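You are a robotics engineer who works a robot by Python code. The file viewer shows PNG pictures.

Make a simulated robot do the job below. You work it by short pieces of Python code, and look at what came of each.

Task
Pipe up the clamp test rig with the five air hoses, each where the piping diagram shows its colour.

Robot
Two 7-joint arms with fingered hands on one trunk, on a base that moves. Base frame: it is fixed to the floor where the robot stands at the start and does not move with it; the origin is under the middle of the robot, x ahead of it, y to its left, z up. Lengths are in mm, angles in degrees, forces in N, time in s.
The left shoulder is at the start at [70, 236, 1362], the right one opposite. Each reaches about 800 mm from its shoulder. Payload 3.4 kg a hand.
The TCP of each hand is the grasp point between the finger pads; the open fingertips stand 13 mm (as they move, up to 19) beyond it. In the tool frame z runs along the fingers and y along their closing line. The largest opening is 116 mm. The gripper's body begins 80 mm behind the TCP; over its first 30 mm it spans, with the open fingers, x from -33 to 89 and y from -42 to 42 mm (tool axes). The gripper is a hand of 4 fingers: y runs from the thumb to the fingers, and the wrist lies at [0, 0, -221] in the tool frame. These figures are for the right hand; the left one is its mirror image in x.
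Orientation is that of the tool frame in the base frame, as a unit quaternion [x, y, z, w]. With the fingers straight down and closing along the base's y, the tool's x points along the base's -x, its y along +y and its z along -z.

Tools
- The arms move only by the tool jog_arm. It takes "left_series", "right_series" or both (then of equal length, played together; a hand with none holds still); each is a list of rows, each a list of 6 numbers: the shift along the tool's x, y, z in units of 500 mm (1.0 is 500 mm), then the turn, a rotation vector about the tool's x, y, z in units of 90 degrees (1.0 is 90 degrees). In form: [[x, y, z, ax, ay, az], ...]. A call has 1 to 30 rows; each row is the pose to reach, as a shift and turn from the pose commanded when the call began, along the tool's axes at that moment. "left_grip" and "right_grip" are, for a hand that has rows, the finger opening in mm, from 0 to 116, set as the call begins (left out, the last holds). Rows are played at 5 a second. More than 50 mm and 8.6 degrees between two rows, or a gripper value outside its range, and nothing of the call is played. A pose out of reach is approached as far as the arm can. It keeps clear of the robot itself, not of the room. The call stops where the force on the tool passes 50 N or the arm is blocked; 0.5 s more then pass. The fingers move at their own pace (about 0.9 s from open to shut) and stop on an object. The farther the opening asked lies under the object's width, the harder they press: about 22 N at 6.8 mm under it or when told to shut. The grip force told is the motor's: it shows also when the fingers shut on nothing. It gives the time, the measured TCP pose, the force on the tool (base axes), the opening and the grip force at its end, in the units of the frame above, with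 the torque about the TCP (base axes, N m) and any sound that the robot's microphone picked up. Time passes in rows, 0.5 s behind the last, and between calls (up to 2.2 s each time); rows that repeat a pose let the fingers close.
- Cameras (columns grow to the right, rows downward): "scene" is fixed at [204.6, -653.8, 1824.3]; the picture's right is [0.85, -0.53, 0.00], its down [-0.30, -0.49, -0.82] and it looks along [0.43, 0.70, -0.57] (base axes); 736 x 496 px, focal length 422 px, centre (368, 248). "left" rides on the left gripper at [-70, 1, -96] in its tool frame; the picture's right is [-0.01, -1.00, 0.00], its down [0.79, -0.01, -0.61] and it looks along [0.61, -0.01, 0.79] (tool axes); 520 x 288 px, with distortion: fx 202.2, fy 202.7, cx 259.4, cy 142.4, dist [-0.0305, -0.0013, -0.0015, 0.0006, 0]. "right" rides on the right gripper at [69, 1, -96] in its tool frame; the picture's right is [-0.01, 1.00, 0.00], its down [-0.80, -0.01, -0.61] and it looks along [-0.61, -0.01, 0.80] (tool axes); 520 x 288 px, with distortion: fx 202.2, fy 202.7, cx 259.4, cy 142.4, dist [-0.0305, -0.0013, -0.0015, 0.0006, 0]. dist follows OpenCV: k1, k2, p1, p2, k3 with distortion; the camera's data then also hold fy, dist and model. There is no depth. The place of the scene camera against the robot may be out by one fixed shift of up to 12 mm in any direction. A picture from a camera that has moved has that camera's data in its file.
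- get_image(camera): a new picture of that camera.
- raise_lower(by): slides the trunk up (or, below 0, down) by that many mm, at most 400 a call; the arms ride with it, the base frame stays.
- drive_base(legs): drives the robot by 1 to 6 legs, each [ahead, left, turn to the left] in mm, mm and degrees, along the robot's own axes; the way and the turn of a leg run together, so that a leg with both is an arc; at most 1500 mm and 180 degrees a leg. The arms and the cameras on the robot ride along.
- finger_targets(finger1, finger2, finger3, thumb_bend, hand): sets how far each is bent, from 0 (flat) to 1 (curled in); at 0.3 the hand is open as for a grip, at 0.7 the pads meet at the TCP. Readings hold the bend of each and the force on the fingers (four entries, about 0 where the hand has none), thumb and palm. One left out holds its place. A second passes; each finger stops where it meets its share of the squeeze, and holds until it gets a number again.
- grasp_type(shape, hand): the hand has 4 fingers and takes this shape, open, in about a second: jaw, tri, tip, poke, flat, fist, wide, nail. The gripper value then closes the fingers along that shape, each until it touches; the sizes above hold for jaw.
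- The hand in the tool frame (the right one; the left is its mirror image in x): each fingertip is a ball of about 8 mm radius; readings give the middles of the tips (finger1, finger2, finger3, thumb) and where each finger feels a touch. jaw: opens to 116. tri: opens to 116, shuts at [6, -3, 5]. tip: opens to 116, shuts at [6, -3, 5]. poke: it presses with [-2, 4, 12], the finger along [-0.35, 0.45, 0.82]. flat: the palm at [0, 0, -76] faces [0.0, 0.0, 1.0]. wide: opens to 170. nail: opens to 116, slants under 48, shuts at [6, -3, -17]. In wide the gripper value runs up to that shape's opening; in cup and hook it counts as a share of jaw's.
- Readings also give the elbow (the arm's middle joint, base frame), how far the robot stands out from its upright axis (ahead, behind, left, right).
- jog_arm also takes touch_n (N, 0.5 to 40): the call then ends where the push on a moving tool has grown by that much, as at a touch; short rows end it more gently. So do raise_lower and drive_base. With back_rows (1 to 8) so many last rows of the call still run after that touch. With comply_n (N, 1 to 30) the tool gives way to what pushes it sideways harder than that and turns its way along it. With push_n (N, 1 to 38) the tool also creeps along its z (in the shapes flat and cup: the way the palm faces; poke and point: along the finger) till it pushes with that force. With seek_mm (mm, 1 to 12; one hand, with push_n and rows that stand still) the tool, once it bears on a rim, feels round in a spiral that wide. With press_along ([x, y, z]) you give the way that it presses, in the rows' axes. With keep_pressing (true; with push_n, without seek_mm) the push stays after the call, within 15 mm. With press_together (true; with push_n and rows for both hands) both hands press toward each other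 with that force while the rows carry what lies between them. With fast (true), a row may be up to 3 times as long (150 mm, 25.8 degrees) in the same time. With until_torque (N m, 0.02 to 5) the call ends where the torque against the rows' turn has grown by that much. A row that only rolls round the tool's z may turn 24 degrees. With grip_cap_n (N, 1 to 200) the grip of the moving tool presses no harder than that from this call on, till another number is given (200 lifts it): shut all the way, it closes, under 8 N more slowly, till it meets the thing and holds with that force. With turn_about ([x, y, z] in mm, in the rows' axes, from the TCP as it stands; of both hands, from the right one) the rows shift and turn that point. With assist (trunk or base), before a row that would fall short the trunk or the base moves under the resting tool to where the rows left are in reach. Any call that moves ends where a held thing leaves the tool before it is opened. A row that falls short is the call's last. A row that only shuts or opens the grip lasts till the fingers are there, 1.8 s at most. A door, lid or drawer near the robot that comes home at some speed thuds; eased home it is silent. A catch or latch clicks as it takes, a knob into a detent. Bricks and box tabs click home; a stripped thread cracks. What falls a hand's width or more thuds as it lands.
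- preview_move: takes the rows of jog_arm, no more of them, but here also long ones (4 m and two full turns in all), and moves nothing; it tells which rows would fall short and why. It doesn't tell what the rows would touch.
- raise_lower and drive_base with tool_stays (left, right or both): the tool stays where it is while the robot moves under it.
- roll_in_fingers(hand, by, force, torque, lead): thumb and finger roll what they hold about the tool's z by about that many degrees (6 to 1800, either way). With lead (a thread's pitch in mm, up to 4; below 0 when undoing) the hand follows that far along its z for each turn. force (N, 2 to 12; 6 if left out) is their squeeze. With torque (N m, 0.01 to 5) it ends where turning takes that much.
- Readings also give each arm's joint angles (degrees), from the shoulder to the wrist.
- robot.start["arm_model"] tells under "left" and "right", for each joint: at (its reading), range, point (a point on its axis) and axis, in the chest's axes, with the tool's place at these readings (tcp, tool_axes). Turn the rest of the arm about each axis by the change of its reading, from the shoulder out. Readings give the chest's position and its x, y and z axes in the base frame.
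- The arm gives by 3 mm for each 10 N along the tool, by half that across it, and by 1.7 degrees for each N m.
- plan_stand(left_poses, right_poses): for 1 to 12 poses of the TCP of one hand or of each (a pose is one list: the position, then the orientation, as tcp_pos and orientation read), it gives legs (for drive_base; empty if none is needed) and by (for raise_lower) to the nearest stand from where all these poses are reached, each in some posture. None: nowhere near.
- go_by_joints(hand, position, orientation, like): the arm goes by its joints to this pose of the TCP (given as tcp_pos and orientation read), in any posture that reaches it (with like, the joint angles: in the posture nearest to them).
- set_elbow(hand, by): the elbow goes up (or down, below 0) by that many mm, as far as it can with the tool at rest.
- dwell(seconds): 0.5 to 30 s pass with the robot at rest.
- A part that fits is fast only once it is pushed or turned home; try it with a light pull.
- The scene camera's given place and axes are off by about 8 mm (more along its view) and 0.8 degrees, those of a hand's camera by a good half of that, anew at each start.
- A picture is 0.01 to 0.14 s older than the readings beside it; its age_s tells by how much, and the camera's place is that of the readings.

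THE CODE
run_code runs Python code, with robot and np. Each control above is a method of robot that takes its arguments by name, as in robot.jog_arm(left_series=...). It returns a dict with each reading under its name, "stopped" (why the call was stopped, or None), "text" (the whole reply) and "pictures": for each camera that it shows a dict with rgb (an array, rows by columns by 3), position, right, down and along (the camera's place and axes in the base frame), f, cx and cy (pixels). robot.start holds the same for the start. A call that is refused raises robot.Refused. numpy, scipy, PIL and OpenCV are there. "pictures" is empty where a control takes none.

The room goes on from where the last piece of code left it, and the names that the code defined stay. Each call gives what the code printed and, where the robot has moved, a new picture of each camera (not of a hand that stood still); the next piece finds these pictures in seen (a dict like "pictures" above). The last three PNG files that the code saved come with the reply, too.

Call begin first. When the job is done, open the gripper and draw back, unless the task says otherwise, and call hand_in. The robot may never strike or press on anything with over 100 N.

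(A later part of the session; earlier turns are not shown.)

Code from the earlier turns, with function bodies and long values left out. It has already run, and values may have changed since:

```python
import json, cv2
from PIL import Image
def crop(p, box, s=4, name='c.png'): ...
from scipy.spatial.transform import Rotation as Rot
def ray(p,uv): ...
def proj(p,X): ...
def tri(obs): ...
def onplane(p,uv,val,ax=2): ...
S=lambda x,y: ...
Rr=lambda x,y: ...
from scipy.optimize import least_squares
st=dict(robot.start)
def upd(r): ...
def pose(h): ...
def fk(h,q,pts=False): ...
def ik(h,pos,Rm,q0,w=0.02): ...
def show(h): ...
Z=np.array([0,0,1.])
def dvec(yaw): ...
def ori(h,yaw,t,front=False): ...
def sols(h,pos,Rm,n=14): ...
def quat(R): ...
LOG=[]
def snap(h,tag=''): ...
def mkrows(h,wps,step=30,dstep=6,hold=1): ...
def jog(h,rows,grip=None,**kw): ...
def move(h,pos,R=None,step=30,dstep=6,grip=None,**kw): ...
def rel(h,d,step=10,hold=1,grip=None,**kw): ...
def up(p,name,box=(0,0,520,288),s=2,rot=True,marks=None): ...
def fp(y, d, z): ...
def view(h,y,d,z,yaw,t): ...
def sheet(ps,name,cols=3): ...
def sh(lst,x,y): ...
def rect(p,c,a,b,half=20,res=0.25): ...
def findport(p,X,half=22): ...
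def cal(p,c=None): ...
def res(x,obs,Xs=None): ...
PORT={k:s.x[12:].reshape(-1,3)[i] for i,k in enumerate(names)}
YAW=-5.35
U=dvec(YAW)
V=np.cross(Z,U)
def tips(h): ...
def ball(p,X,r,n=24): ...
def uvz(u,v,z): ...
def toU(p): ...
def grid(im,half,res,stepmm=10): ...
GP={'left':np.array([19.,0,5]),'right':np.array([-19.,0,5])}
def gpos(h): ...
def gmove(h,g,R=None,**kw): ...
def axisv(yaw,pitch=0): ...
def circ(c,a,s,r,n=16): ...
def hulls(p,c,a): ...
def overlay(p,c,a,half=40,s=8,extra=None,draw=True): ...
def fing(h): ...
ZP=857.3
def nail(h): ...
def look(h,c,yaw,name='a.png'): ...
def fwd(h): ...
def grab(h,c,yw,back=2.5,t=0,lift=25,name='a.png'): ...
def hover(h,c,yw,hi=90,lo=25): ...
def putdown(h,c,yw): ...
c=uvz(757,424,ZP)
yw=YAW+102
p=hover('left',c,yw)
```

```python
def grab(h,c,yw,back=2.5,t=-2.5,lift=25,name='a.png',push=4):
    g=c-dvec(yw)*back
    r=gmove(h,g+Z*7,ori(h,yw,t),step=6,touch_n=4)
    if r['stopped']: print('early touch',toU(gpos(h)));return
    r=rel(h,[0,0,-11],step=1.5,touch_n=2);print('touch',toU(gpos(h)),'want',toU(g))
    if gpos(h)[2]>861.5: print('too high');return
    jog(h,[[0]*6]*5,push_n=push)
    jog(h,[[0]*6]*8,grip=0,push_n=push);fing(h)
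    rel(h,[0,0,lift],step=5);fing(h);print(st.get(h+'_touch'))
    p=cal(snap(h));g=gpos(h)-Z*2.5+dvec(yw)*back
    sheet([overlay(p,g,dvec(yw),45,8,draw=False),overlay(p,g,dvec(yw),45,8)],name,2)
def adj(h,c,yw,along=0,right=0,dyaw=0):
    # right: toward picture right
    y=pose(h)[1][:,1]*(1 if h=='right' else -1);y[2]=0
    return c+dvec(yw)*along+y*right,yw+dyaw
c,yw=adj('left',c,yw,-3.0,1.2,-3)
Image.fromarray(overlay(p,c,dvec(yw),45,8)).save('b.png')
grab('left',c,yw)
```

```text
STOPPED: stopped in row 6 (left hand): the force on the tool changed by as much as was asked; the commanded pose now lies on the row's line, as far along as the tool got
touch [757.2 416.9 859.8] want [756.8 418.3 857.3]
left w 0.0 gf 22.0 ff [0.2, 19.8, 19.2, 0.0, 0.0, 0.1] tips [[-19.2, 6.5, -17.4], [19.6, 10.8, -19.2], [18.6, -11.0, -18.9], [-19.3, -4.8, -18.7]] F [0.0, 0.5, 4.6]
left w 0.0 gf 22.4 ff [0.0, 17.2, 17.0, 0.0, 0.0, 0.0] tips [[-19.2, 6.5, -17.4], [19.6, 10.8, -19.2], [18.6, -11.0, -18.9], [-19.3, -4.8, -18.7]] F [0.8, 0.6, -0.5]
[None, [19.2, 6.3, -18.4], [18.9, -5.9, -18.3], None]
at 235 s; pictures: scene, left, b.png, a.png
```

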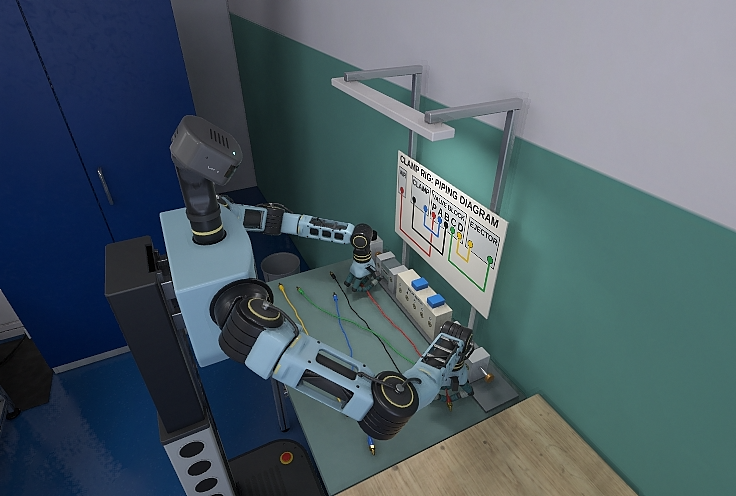

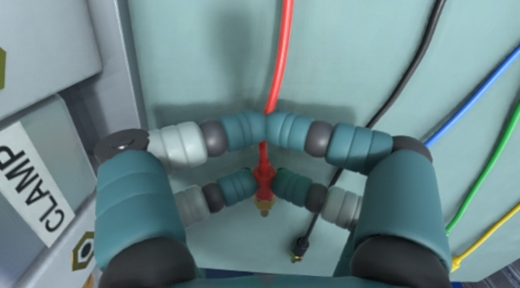

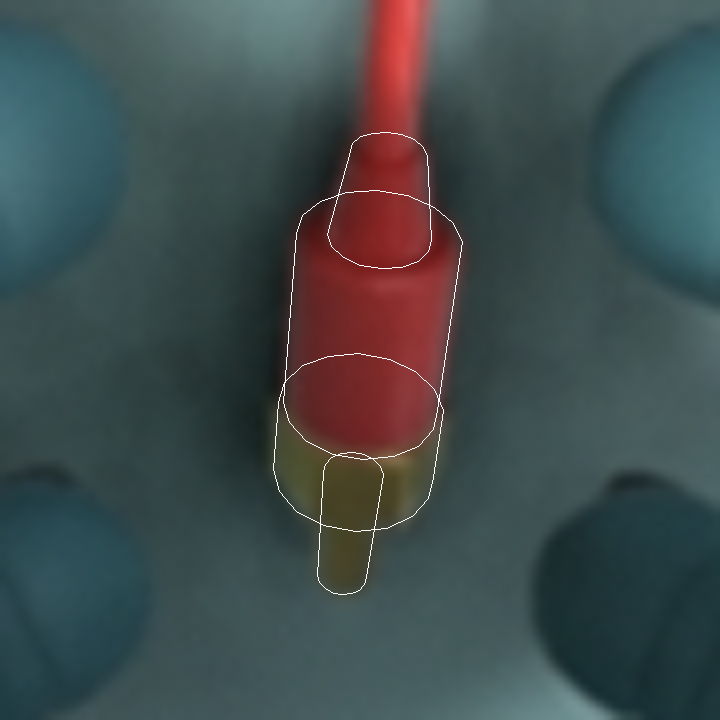

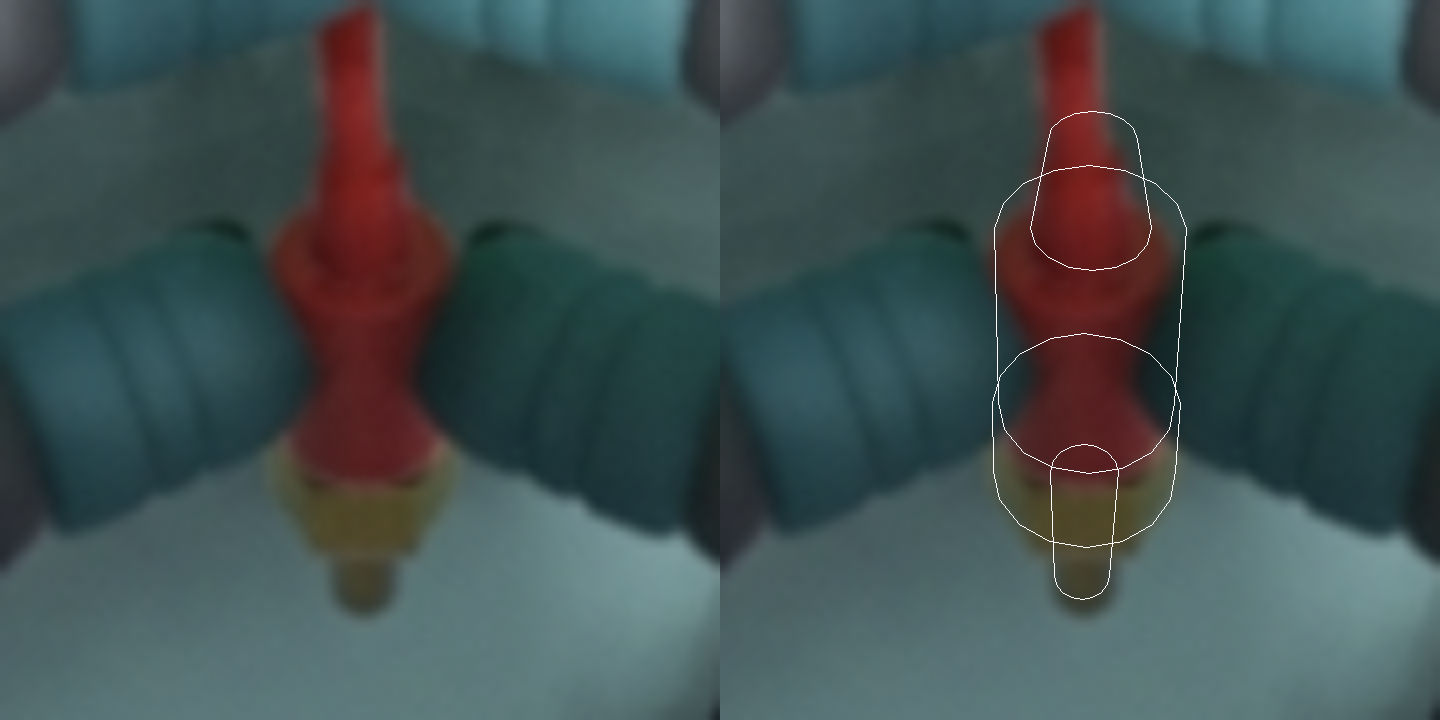

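```python
def both(gl,Rl,gr,Rr,n=20,**kw):
    ser={}
    for h,g,R in(('left',gl,Rl),('right',gr,Rr)):
        p0,R0=pose(h);R=R0 if R is None else R;g0=gpos(h);rv=Rot.from_matrix(R0.T@R).as_rotvec();rows=[]
        for i in range(1,n+1):
            s=i/n;Ri=R0@Rot.from_rotvec(rv*s).as_matrix();p=g0+(g-g0)*s-Ri@GP[h]
            rows.append(np.r_[R0.T@(p-p0)/500,rv*s/(np.pi/2)].tolist())
        ser[h+'_series']=rows+[rows[-1]]
    r=upd(robot.jog_arm(**ser,**kw))
    if r['stopped']:print('STOPPED',r['stopped'])
    return r
both(uvz(745,425,960),ori('left',YAW+80,0),uvz(745,-70,960),ori('right',YAW-80,0),n=12)
both(uvz(750,490,990),ori('left',YAW+35,0),uvz(750,110,990),ori('right',YAW-35,0),n=20)
both(uvz(765,554,950),ori('left',YAW,0),uvz(765,289,950),ori('right',YAW,0),n=20)
for h in('left','right'): show(h);fing(h)
```

```text
left p [792.5 479.8 931.2] z [0.0, 0.006, -1.0] x [0.996, -0.086, -0.0] F [0.7, -0.4, -0.1] w 0.0 gf 4.9 q [56.0, 59.0, -65.0, 84.0, 73.0, -84.0, -68.0] elb [507.0, 591.0, 1197.0] stop None
left w 0.0 gf 4.9 ff [0.1, 3.4, 3.2, 0.1, 0.0, 0.1] tips [[-19.5, 6.9, -16.9], [19.3, 12.0, -18.4], [19.1, -11.3, -18.1], [-20.1, -6.3, -17.0]] F [0.7, -0.4, -0.1]
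right p [770.7 217.  932.9] z [0.006, -0.0, -1.0] x [-0.995, 0.096, -0.006] F [-0.2, -0.4, -0.6] w 0.0 gf 5.0 q [72.0, -16.0, -84.0, 40.0, 70.0, -84.0, -33.0] elb [557.0, -5.0, 1200.0] stop None
right w 0.0 gf 5.0 ff [0.0, 3.8, 4.0, 0.1, 0.0, 0.0] tips [[19.3, 6.9, -17.0], [-18.2, 10.9, -17.2], [-19.1, -11.2, -17.2], [19.5, -5.1, -17.7]] F [-0.2, -0.4, -0.6]
at 249 s; pictures: scene, right, left
```

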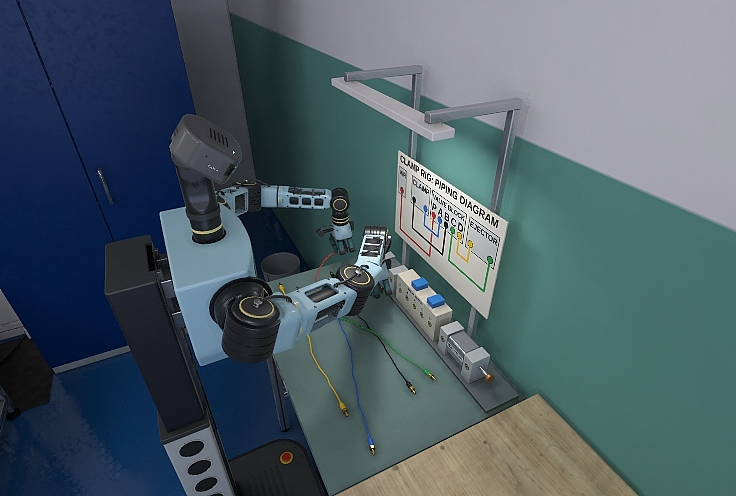

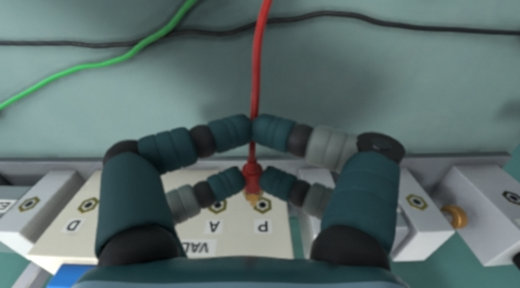

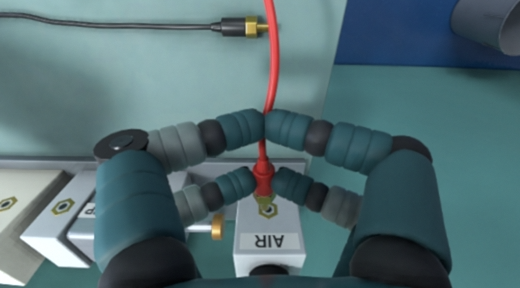

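```python
r=upd(robot.drive_base(legs=[[75,50,0]],tool_stays='both'));print(r['stopped'],st['robot x, y, heading'])
for h in('left','right'): show(h);fing(h);print(st.get(h+'_touch'))
ims=[]
for h in('right','left'):
    p=cal(snap(h));g=gpos(h)-Z*2.5+fwd(h)*2.5
    ims+=[overlay(p,g,fwd(h),45,8,draw=False),overlay(p,g,fwd(h),45,8)]
sheet(ims,'a.png',2)
```

```text
None [334.4, 193.3, -4.7]
left p [792.  479.4 932.2] z [-0.0, -0.002, -1.0] x [0.996, -0.088, 0.0] F [1.3, 0.3, 0.3] w 0.0 gf 5.2 q [50.0, 68.0, -65.0, 108.0, 73.0, -82.0, -52.0] elb [550.0, 661.0, 1204.0] stop None
left w 0.0 gf 5.2 ff [0.0, 3.3, 3.0, 0.0, 0.0, 0.0] tips [[-19.5, 6.9, -16.9], [19.3, 12.0, -18.4], [19.1, -11.3, -18.1], [-20.1, -6.3, -17.0]] F [1.3, 0.3, 0.3]
[None, [18.0, 6.7, -14.5], [18.4, -6.5, -15.0], None]
right p [769.  214.7 933.3] z [0.006, -0.002, -1.0] x [-0.996, 0.094, -0.006] F [0.3, 0.1, -0.4] w 0.0 gf 4.7 q [68.0, 6.0, -87.0, 82.0, 68.0, -88.0, -14.0] elb [642.0, -64.0, 1178.0] stop None
right w 0.0 gf 4.7 ff [0.0, 3.7, 3.9, 0.0, 0.0, 0.0] tips [[19.3, 6.9, -17.0], [-18.2, 10.9, -17.2], [-19.1, -11.2, -17.2], [19.5, -5.1, -17.7]] F [0.3, 0.1, -0.4]
[None, [-18.1, 6.7, -15.4], [-18.2, -6.2, -14.2], None]
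at 251 s; pictures: scene, a.png
```

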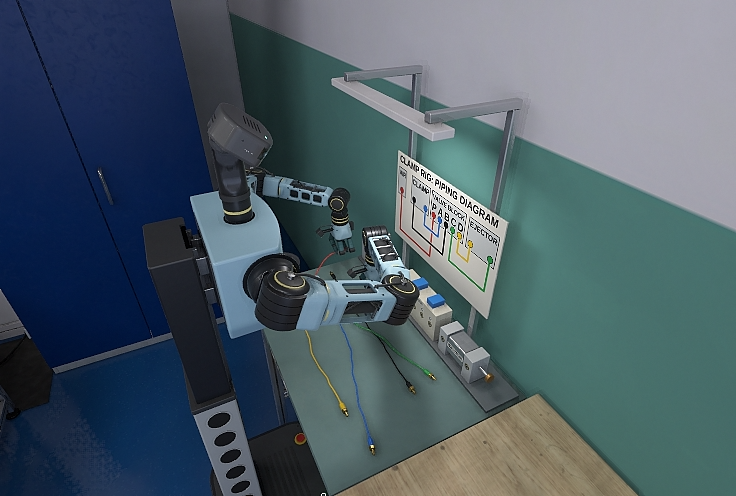

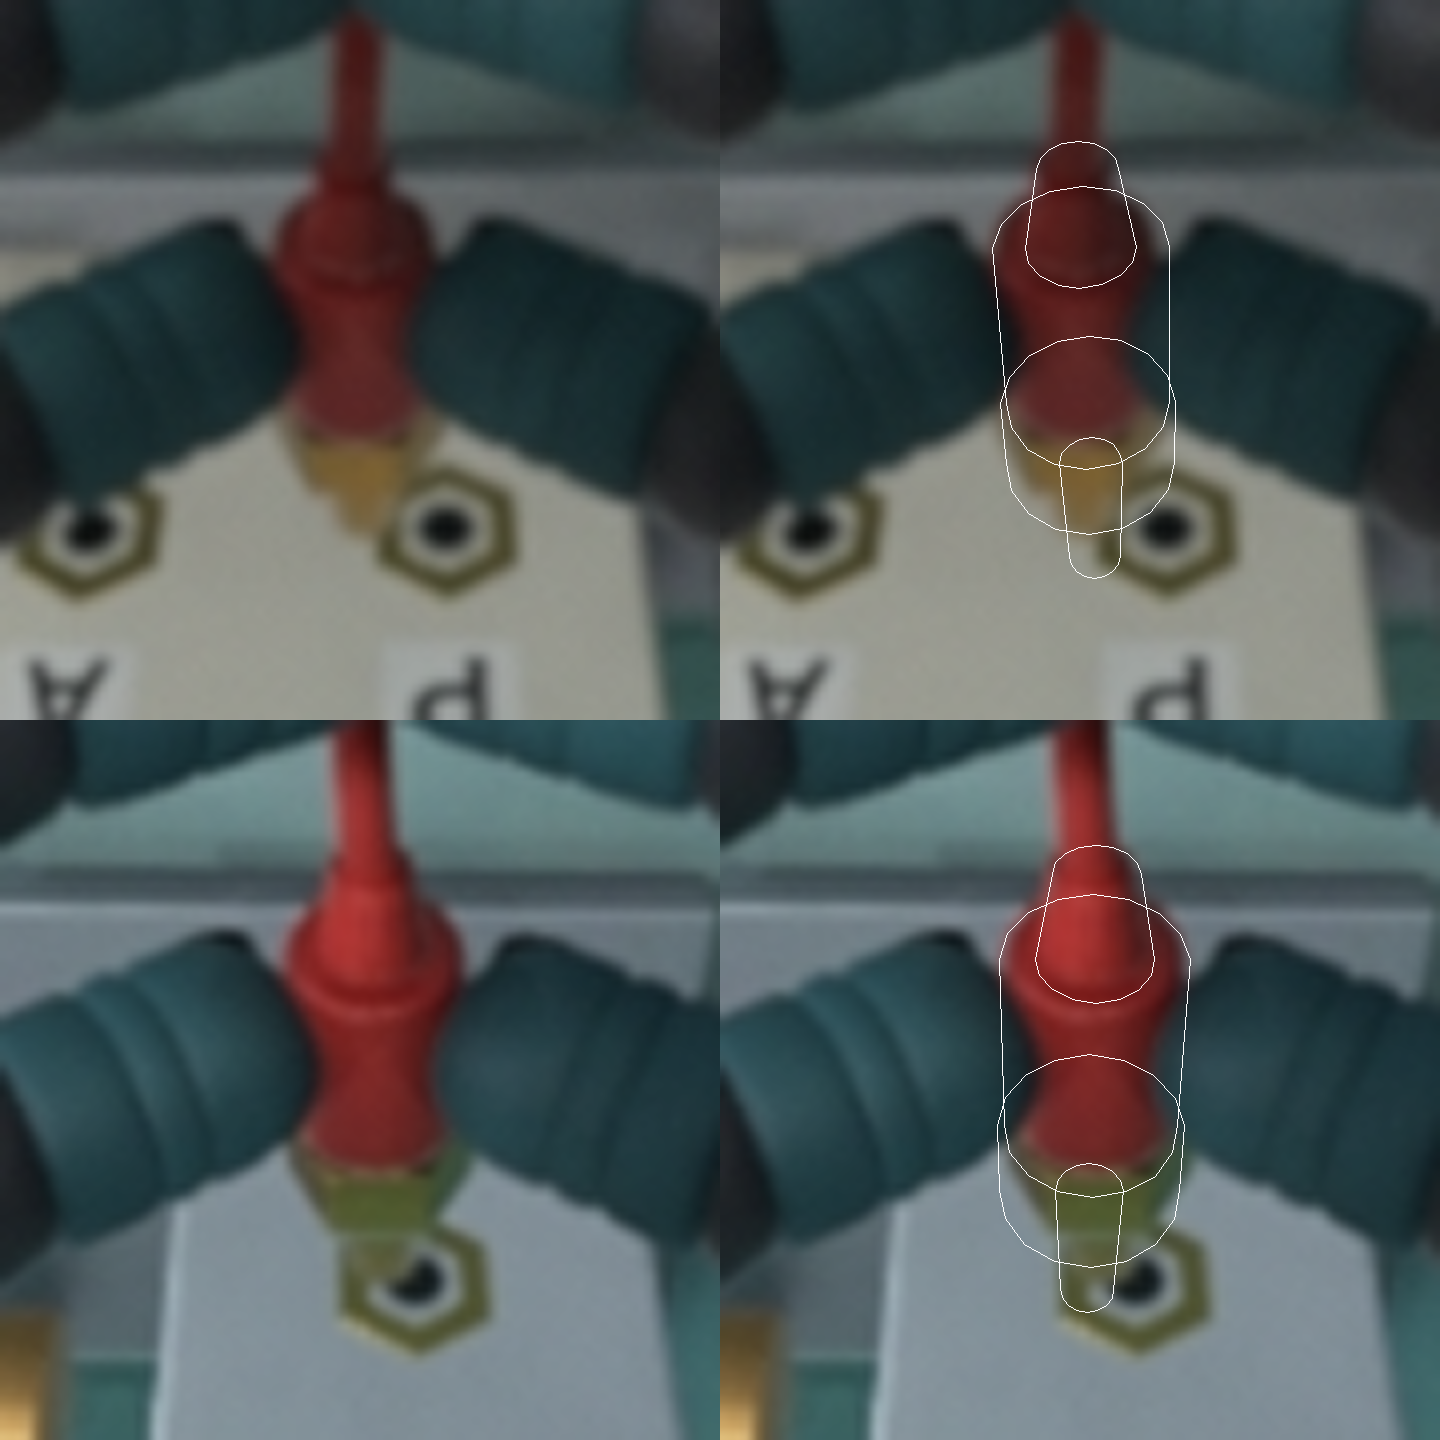

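```python
def cropxy(p,c,a,half=45):
    u,v=proj(p,c+a*5)[0];return int(np.clip(u-half,0,520-2*half)),int(np.clip(v-half,0,288-2*half))
def inhand(h,x,tcp=None):
    tp,R=pose(h) if tcp is None else tcp
    f=R[:,0]*(1 if h=='left' else -1);dn=R[:,2];rt=R[:,1]*(1 if h=='right' else -1)
    s,dz,dy,pit,yaw=x
    a=f+np.tan(np.radians(pit))*dn+np.tan(np.radians(yaw))*rt;a/=np.linalg.norm(a)
    c=tp+R@GP[h]+dz*dn+dy*rt+a*s
    upv=-dn+a*(a@dn);upv/=np.linalg.norm(upv)
    return c,a,upv
def feats(p,c,a,upv):
    return proj(p,[c-9*a+6.4*upv,c+9*a+6.7*upv,c+17*a+7*upv,c+29.8*a+1.9*upv])
def fitplug(h,p,pts,org,prior=(2.5,3,0,0,0),sig=(2,2,2,10,10)):
    uv=(np.array(pts,float)+.5)/8-.5+org
    f=lambda x:np.r_[((feats(p,*inhand(h,x,p['tcp']))-uv)/0.4).ravel(),(x-np.array(prior))/np.array(sig)]
    s=least_squares(f,np.array(prior,float));print(h,'s,dz,dy,pitch(down+),yaw',s.x,'res',s.fun[:8]*0.4,'sd',np.sqrt(np.diag(np.linalg.inv(s.jac.T@s.jac))))
    return s.x
pr,pl_=cal(LOG[-2]),cal(LOG[-1])
X={}
ims=[]
for h,p,pts in(('right',pr,[(356,283),(358,438),(360,495),(362,540)]),('left',pl_,[(374,293),(373,455),(372,512),(374,555)])):
    org=cropxy(p,gpos(h)-Z*2.5+fwd(h)*2.5,fwd(h))
    X[h]=fitplug(h,p,pts,org);c_,a_,u_=inhand(h,X[h]);ims.append(overlay(p,c_,a_,45,8,extra=feats(p,c_,a_,u_)))
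sheet(ims,'a.png',2)
```

```text
right s,dz,dy,pitch(down+),yaw [ 1.9  5.  -0.4  0.9 -1.3] res [-0.  -0.2  0.1 -0.1 -0.1  0.6  0.  -0.4] sd [1.5 1.2 0.2 0.8 0.5]
left s,dz,dy,pitch(down+),yaw [ 2.7  4.5 -0.   2.2  1. ] res [-0.1 -0.2  0.1 -0.2  0.2  0.7 -0.2 -0.4] sd [1.5 1.2 0.2 0.7 0.5]
at 251 s; pictures: a.png
```

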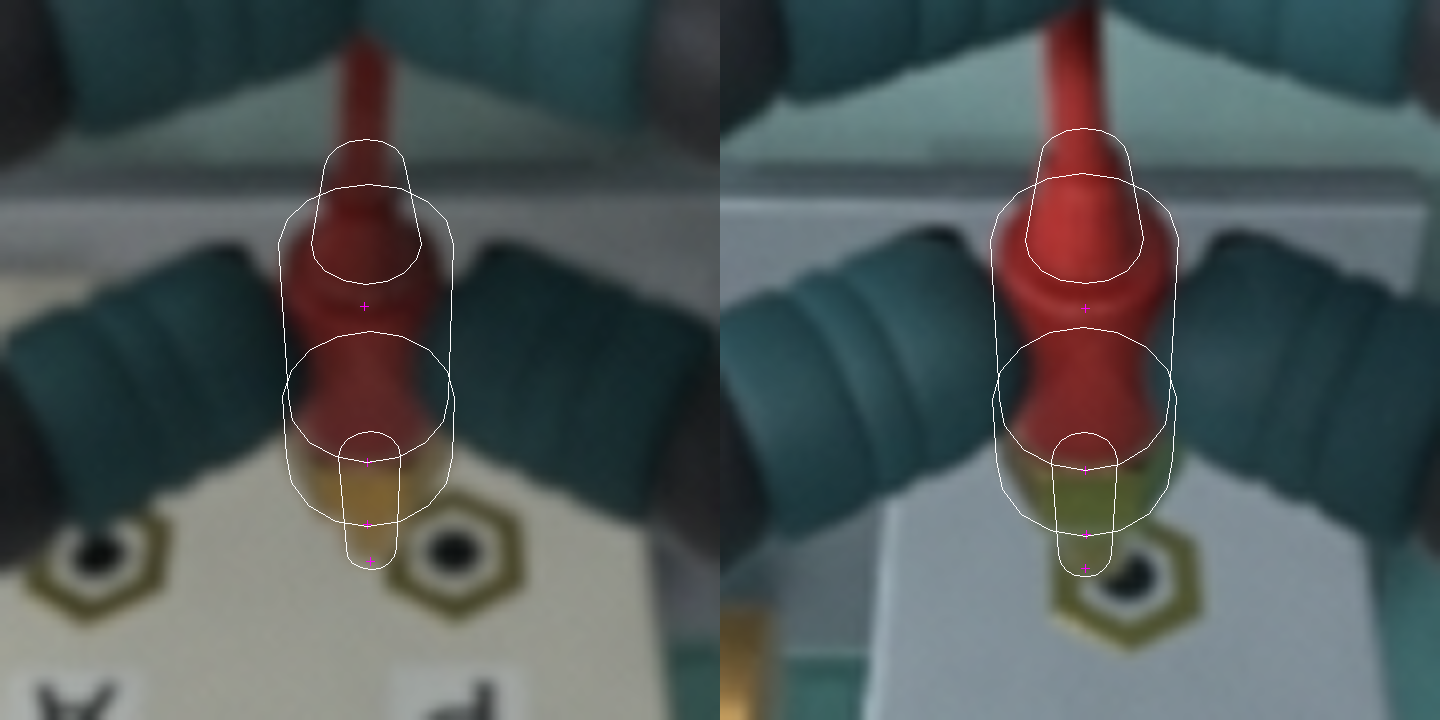

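```python
def tip(h,tcp=None):
    c,a,u=inhand(h,X[h],tcp);return c+a*30.5
def tmove(h,T,R=None,**kw):
    p,R0=pose(h);R=R0 if R is None else R;loc=R0.T@(tip(h)-p)
    return move(h,T-R@loc,R,**kw)
def seeport(h,k,name=None):
    p=cal(snap(h));uv,s=findport(p,PORT[k],half=20)
    o,d=ray(p,uv);Pm=o+d*((PORT[k]-o)@U)/(d@U)
    c,a,u=inhand(h,X[h])
    print(h,k,'score',round(s,2),'seen-map',toU(Pm-PORT[k]),'port-tip',toU(Pm-tip(h)),'axis',np.degrees([a@V,a@Z]))
    ims=[overlay(p,c,a,45,8,draw=False),overlay(p,c,a,45,8,extra=[uv])]
    if name: sheet(ims,name,2)
    return Pm,ims
for h,k in(('right','P'),('left','AIR')):
    tmove(h,PORT[k]-U*25,ori(h,YAW,0),step=10)
for h,k in(('right','P'),('left','AIR')):
    tmove(h,PORT[k]-U*12,ori(h,YAW,0),step=4,touch_n=3);fing(h)
Pr,i1=seeport('right','P');Pl,i2=seeport('left','AIR');sheet(i1+i2,'a.png',2)
```

```text
right w 0.0 gf 5.1 ff [0.0, 3.7, 3.9, 0.0, 0.0, 0.1] tips [[19.3, 6.9, -17.0], [-18.2, 10.9, -17.2], [-19.1, -11.2, -17.2], [19.5, -5.1, -17.7]] F [-0.3, 0.1, -0.4]
left w 0.0 gf 4.5 ff [0.0, 3.2, 2.7, 0.0, 0.1, 0.1] tips [[-19.5, 6.9, -16.9], [19.3, 12.0, -18.4], [19.1, -11.3, -18.1], [-20.1, -6.3, -17.0]] F [0.8, 1.1, -0.9]
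right P score 0.94 seen-map [ 0.  -0.   0.5] port-tip [15.1 -1.7  1.1] axis [-1.4 -0.8]
left AIR score 0.92 seen-map [ 0.  -0.5 -0.5] port-tip [10.7 -0.3  0.1] axis [ 1.3 -2.2]
at 258 s; pictures: scene, right, left, a.png
```

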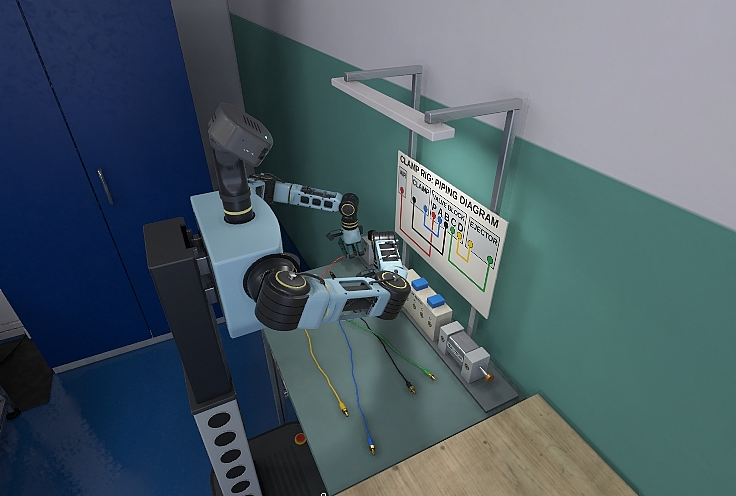

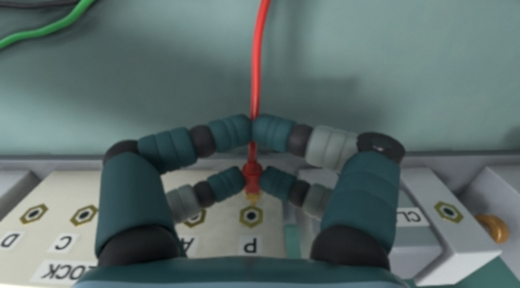

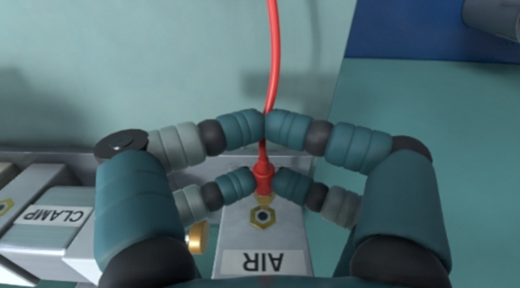

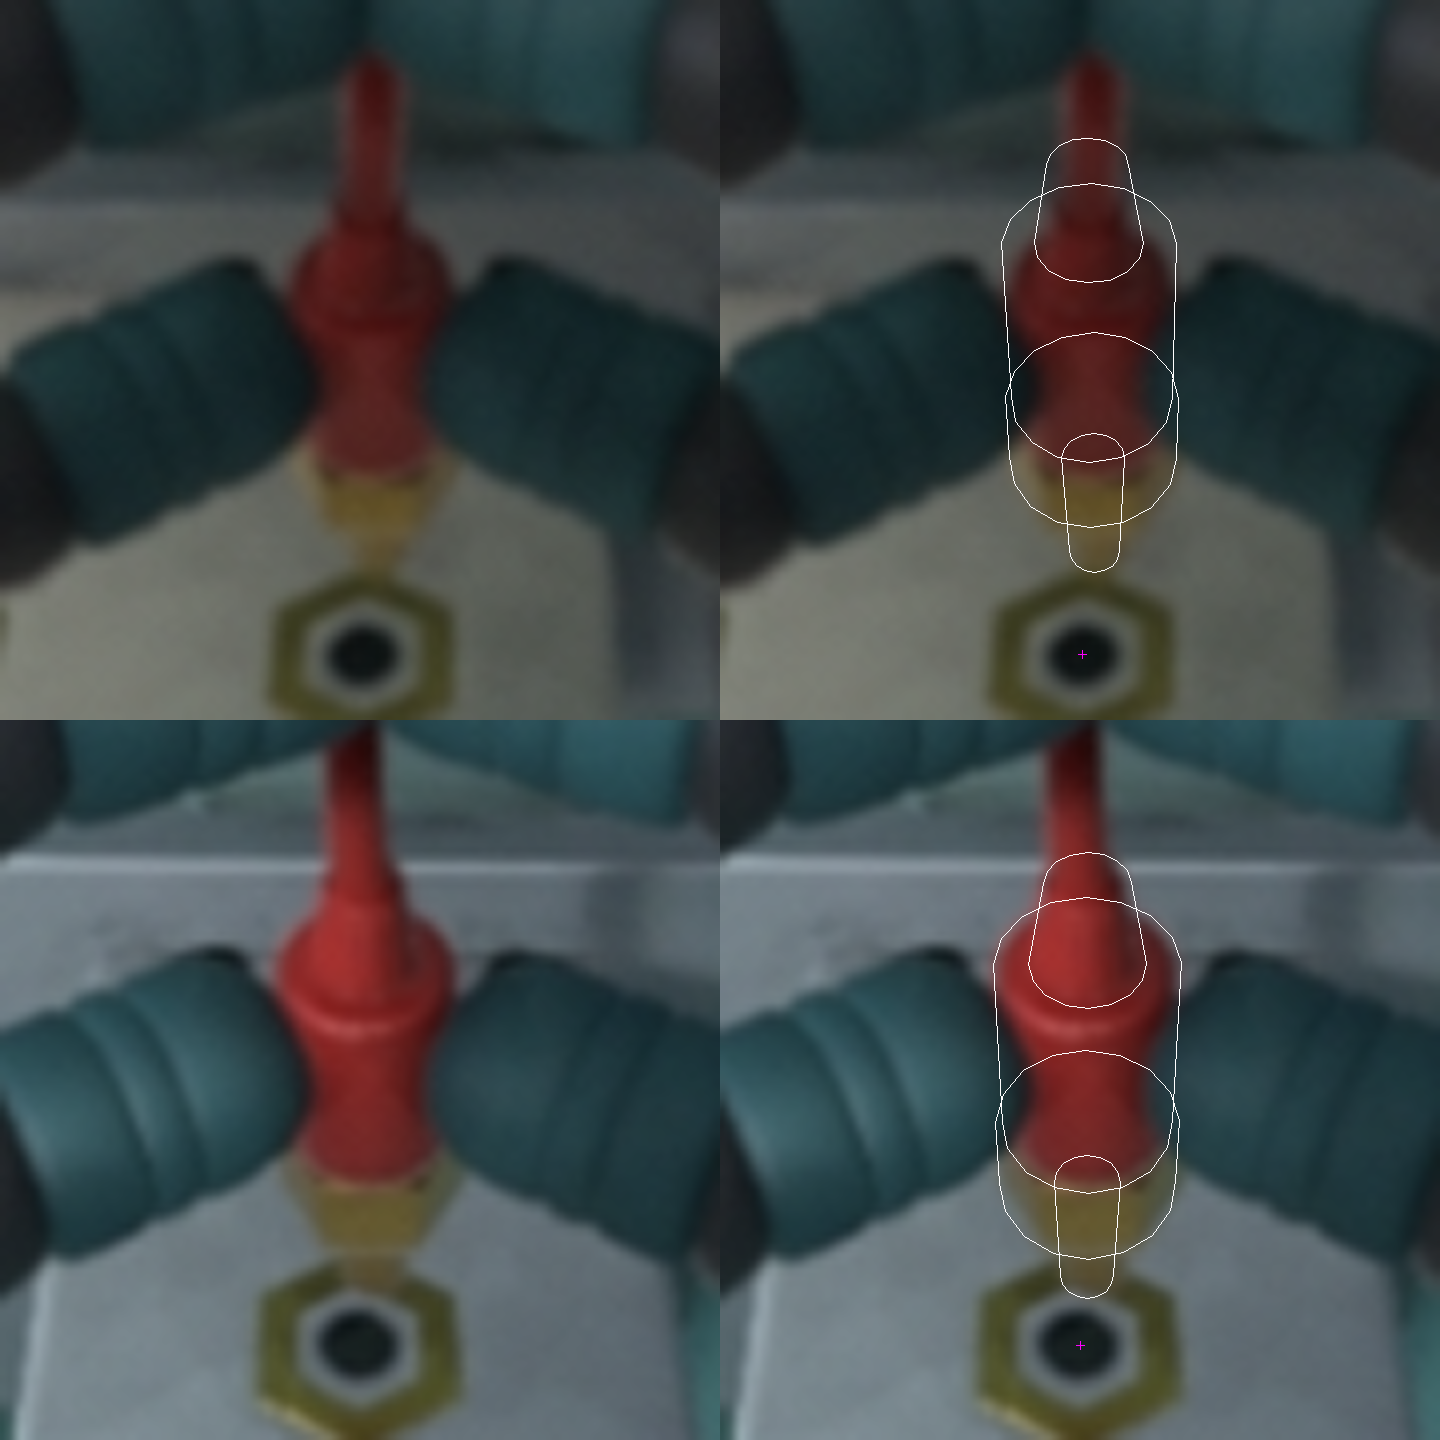

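```python
r=robot.get_image(camera='right');print([k for k in r.keys()]);print(r['text'])
for p in LOG[-14:]:
    tp,R=p['tcp'];print(p['h'],R.T@(p['position']-tp),np.round(R.T@p['along'],4).tolist())
```

```text
['stopped', 'text', 'taken', 'pictures']
taken
left [-71.    0.5 -97. ] [0.6058, -0.0053, 0.7955]
right [ 69.5   1.8 -94.7] [-0.6065, -0.0038, 0.795]
right [ 69.4   2.8 -95.7] [-0.6085, -0.0044, 0.7935]
right [ 70.4   1.8 -95.2] [-0.606, -0.0042, 0.7953]
right [ 71.1   0.6 -94.7] [-0.6077, -0.0047, 0.7941]
left [-69.4  -0.9 -96.2] [0.6065, -0.0063, 0.795]
left [-69.5   2.  -96.3] [0.6077, -0.0083, 0.7941]
left [-68.5   0.3 -95.3] [0.6077, -0.0062, 0.7942]
left [-70.1   0.3 -97.3] [0.6058, -0.002, 0.7957]
left [-68.5   0.5 -95.8] [0.6073, -0.0063, 0.7945]
right [ 69.1   1.  -95.2] [-0.6079, -0.0035, 0.794]
left [-69.6  -0.4 -96.3] [0.606, -0.0064, 0.7955]
right [ 67.9   1.5 -95.8] [-0.608, -0.0048, 0.794]
left [-70.3  -0.1 -95.9] [0.6091, -0.0066, 0.793]
at 258 s; pictures: none, as the robot has not moved
```

```python
MNT={}
for h in('left','right'):
    ps=[p for p in LOG if p['h']==h]
    t=np.mean([p['tcp'][1].T@(p['position']-p['tcp'][0]) for p in ps],0)
    Rm=Rot.from_matrix([p['tcp'][1].T@np.stack([p['right'],p['down'],p['along']],1) for p in ps]).mean().as_matrix()
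    MNT[h]=(t,Rm);print(h,t,len(ps))
def fixtcp(p):
    t,Rm=MNT[p['h']];R=Rot.from_matrix(np.stack([p['right'],p['down'],p['along']],1)@Rm.T).as_matrix()
    p['tcp']=(p['position']-R@t,R);return p
def snap(h,tag=''):
    p=robot.get_image(camera=h)['pictures'][h];p['h']=h;p['tag']=tag
    if h!='scene': fixtcp(p)
    LOG.append(p);return p
def plugview(h,p=None,x=None,extra=None):
    p=cal(snap(h)) if p is None else p
    c,a,u=inhand(h,X[h] if x is None else x,p['tcp'])
    x0,y0=ORG[h];ims=[]
    for d in(0,1):
        ex=None if not d else np.vstack([feats(p,c,a,u)]+([extra] if extra is not None else []))
        im=up(p,None,(x0,y0,x0+90,y0+90),8,marks=ex)
        if d:
            for H in hulls(p,c,a): cv2.polylines(im,[np.round((H-[x0,y0]+.5)*8-.5).astype(np.int32)],True,(255,255,255),1)
        ims.append(im)
    return p,ims
ORG={'right':(208,148),'left':(219,148)}
def seeport(h,k,name=None):
    p=cal(snap(h));uv,s=findport(p,PORT[k],half=20)
    o,d=ray(p,uv);Pm=o+d*((PORT[k]-o)@U)/(d@U)
    c,a,u=inhand(h,X[h],p['tcp']);e=toU(Pm-tip(h,p['tcp']))
    print(h,k,'score',round(s,2),'seen-map',toU(Pm-PORT[k]),'port-tip',e,'axis',np.degrees([a@V,a@Z]))
    ims=plugview(h,p,extra=uv)[1]
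    if name: sheet(ims,name,2)
    return e,ims,p
er,i1,pr=seeport('right','P');el,i2,pl_=seeport('left','AIR');sheet(i1+i2,'a.png',2)
```

```text
left [-69.3  -0.  -96.2] 42
right [ 69.9   1.3 -95.3] 20
right P score 0.94 seen-map [-0.   0.2  0.5] port-tip [13.  -1.7  0.5] axis [-1.4 -0.7]
left AIR score 0.92 seen-map [ 0.  -0.5 -0.5] port-tip [11.5 -0.5  0. ] axis [ 1.3 -2. ]
at 258 s; pictures: a.png
```

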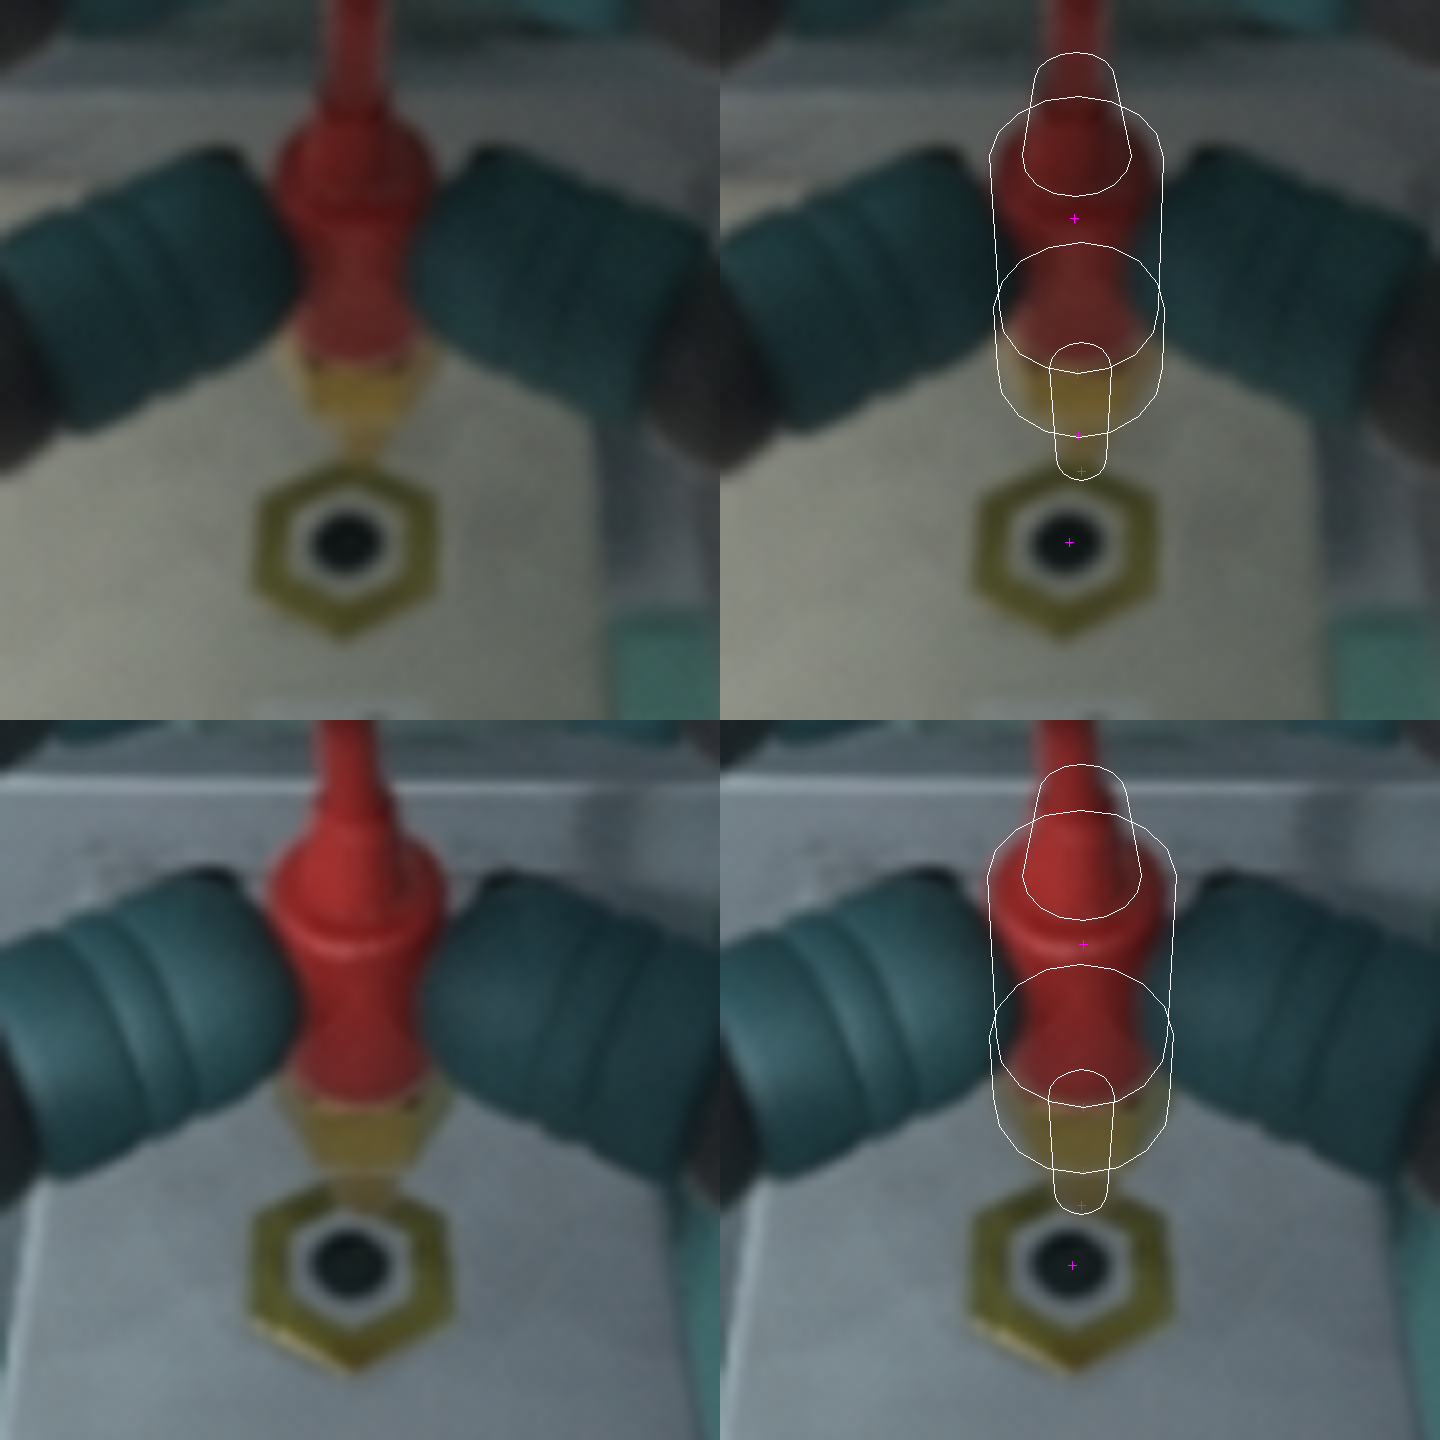

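```python
def refit(h,p,pts,**kw):
    X[h]=fitplug(h,p,pts,ORG[h],prior=(2.5,4.5,0,0,0),**kw)
refit('right',pr,[(353,218),(356,364),(358,420),(360,452)])
refit('left',pl_,[(358,228),(360,385),(362,446),(364,485)])
er,i1,pr=seeport('right','P')
r=rel('right',V*er[1]+Z*er[2]+U*(er[0]-4),step=1.5,touch_n=2);fing('right')
er,i2,pr=seeport('right','P');sheet(i1+i2,'a.png',2)
```

```text
right s,dz,dy,pitch(down+),yaw [ 1.9  5.6 -0.5  3.7 -1.3] res [ 0.  -0.   0.  -0.1 -0.1  0.2  0.  -0.1] sd [1.5 1.2 0.2 0.7 0.5]
left s,dz,dy,pitch(down+),yaw [ 3.3  5.  -0.3  2.6  1.9] res [-0.1 -0.2  0.1  0.1  0.1  0.4 -0.1 -0.3] sd [1.5 1.2 0.2 0.7 0.5]
right P score 0.94 seen-map [-0.  -0.   0.5] port-tip [13.1 -1.9  2.6] axis [-1.4 -3.5]
right w 0.0 gf 4.7 ff [0.1, 3.7, 3.8, 0.1, 0.0, 0.0] tips [[19.3, 6.9, -17.0], [-18.2, 10.9, -17.2], [-19.1, -11.2, -17.2], [19.5, -5.1, -17.7]] F [0.3, -0.6, 0.4]
right P score 0.83 seen-map [ 0.  -1.2  0.5] port-tip [4.3 0.3 0.3] axis [-1.3 -3.6]
at 260 s; pictures: scene, right, a.png
```

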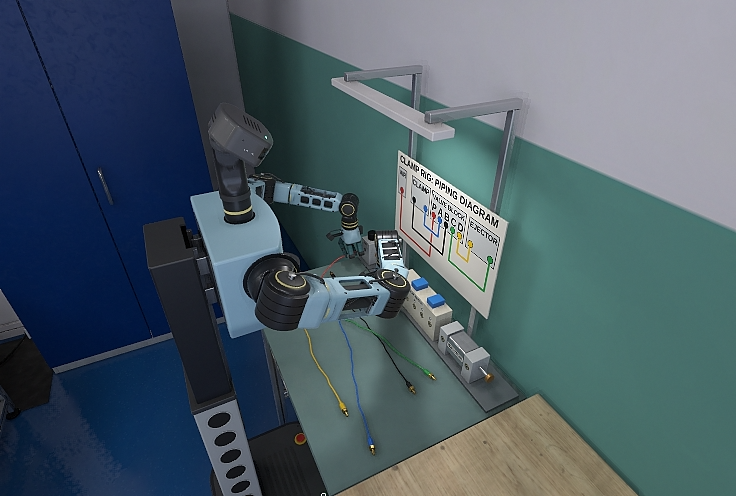

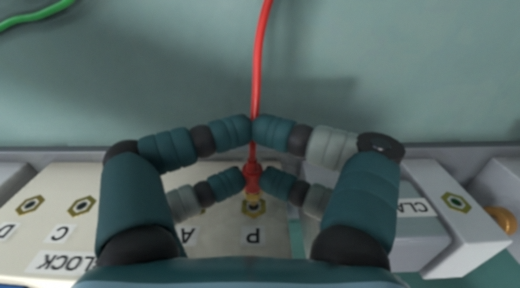

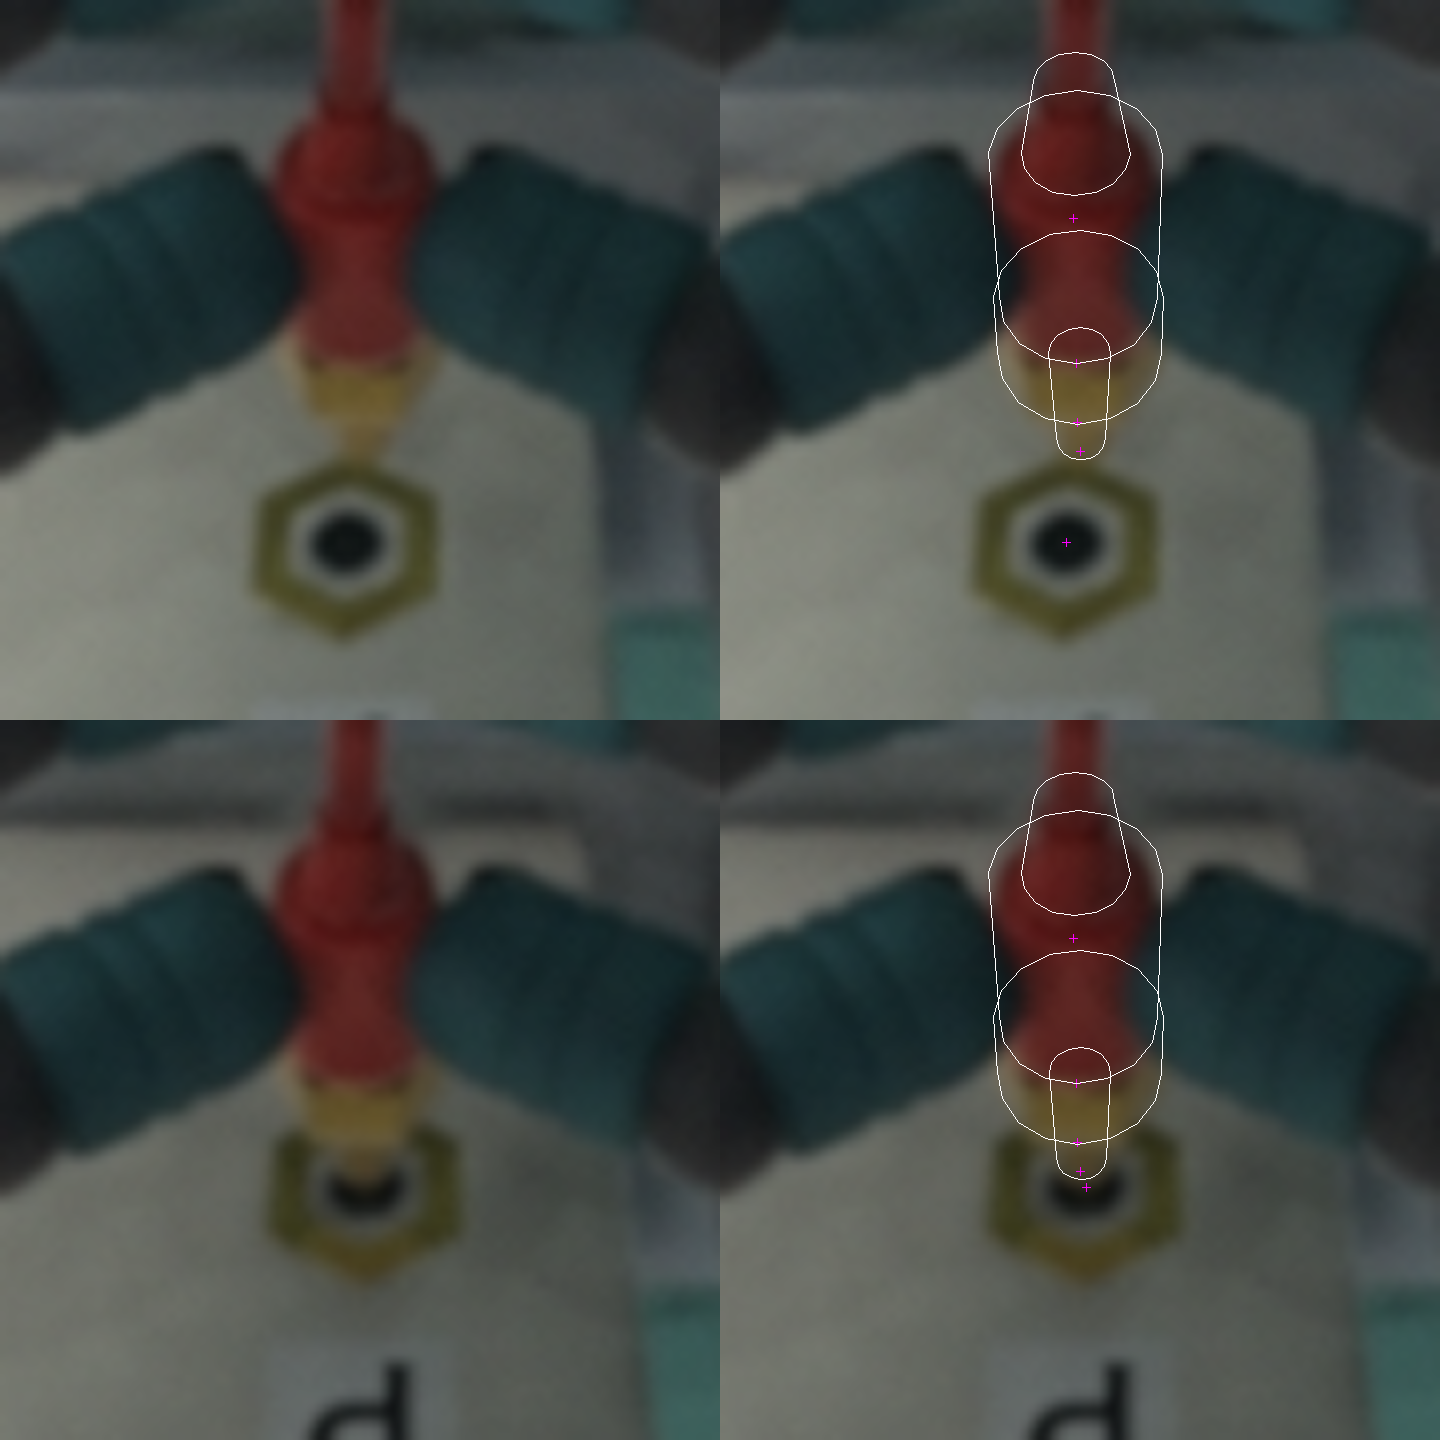

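```python
def level(h,frac=1.0):
    c,a,u=inhand(h,X[h]);rv=np.cross(a,U)*frac
    return tmove(h,tip(h),Rot.from_rotvec(rv).as_matrix()@pose(h)[1],step=2,dstep=1.5)
level('right',0.85)
def push(h,d,tn,step=1.0):
    r=rel(h,U*d,step=step,touch_n=tn);F=np.array(st[h+'_wrist_force'])
    print('F(uvz)',toU(F),'G',toU(gpos(h)),'ff',st[h+'_finger forces'],'gf',st[h+'_gripper_force']);return r
print(toU(gpos('right')))
r=push('right',12,4)
er,i1,pr=seeport('right','P');sheet(i1,'a.png',2)
```

```text
[807.3 293.2 919.3]
STOPPED: stopped in row 13 (right hand): the force on the tool changed by as much as was asked; the commanded pose now lies on the row's line, as far along as the tool got
F(uvz) [-2.7  0.3  0.3] G [816.2 294.8 918.7] ff [0.1, 3.3, 3.4, 0.0, 0.0, 0.0] gf 5.0
right P score 0.68 seen-map [ 0.  1. -1.] port-tip [-5.2 -0.1 -0.2] axis [ 0.2 -0.2]
at 264 s; pictures: scene, right, a.png
```

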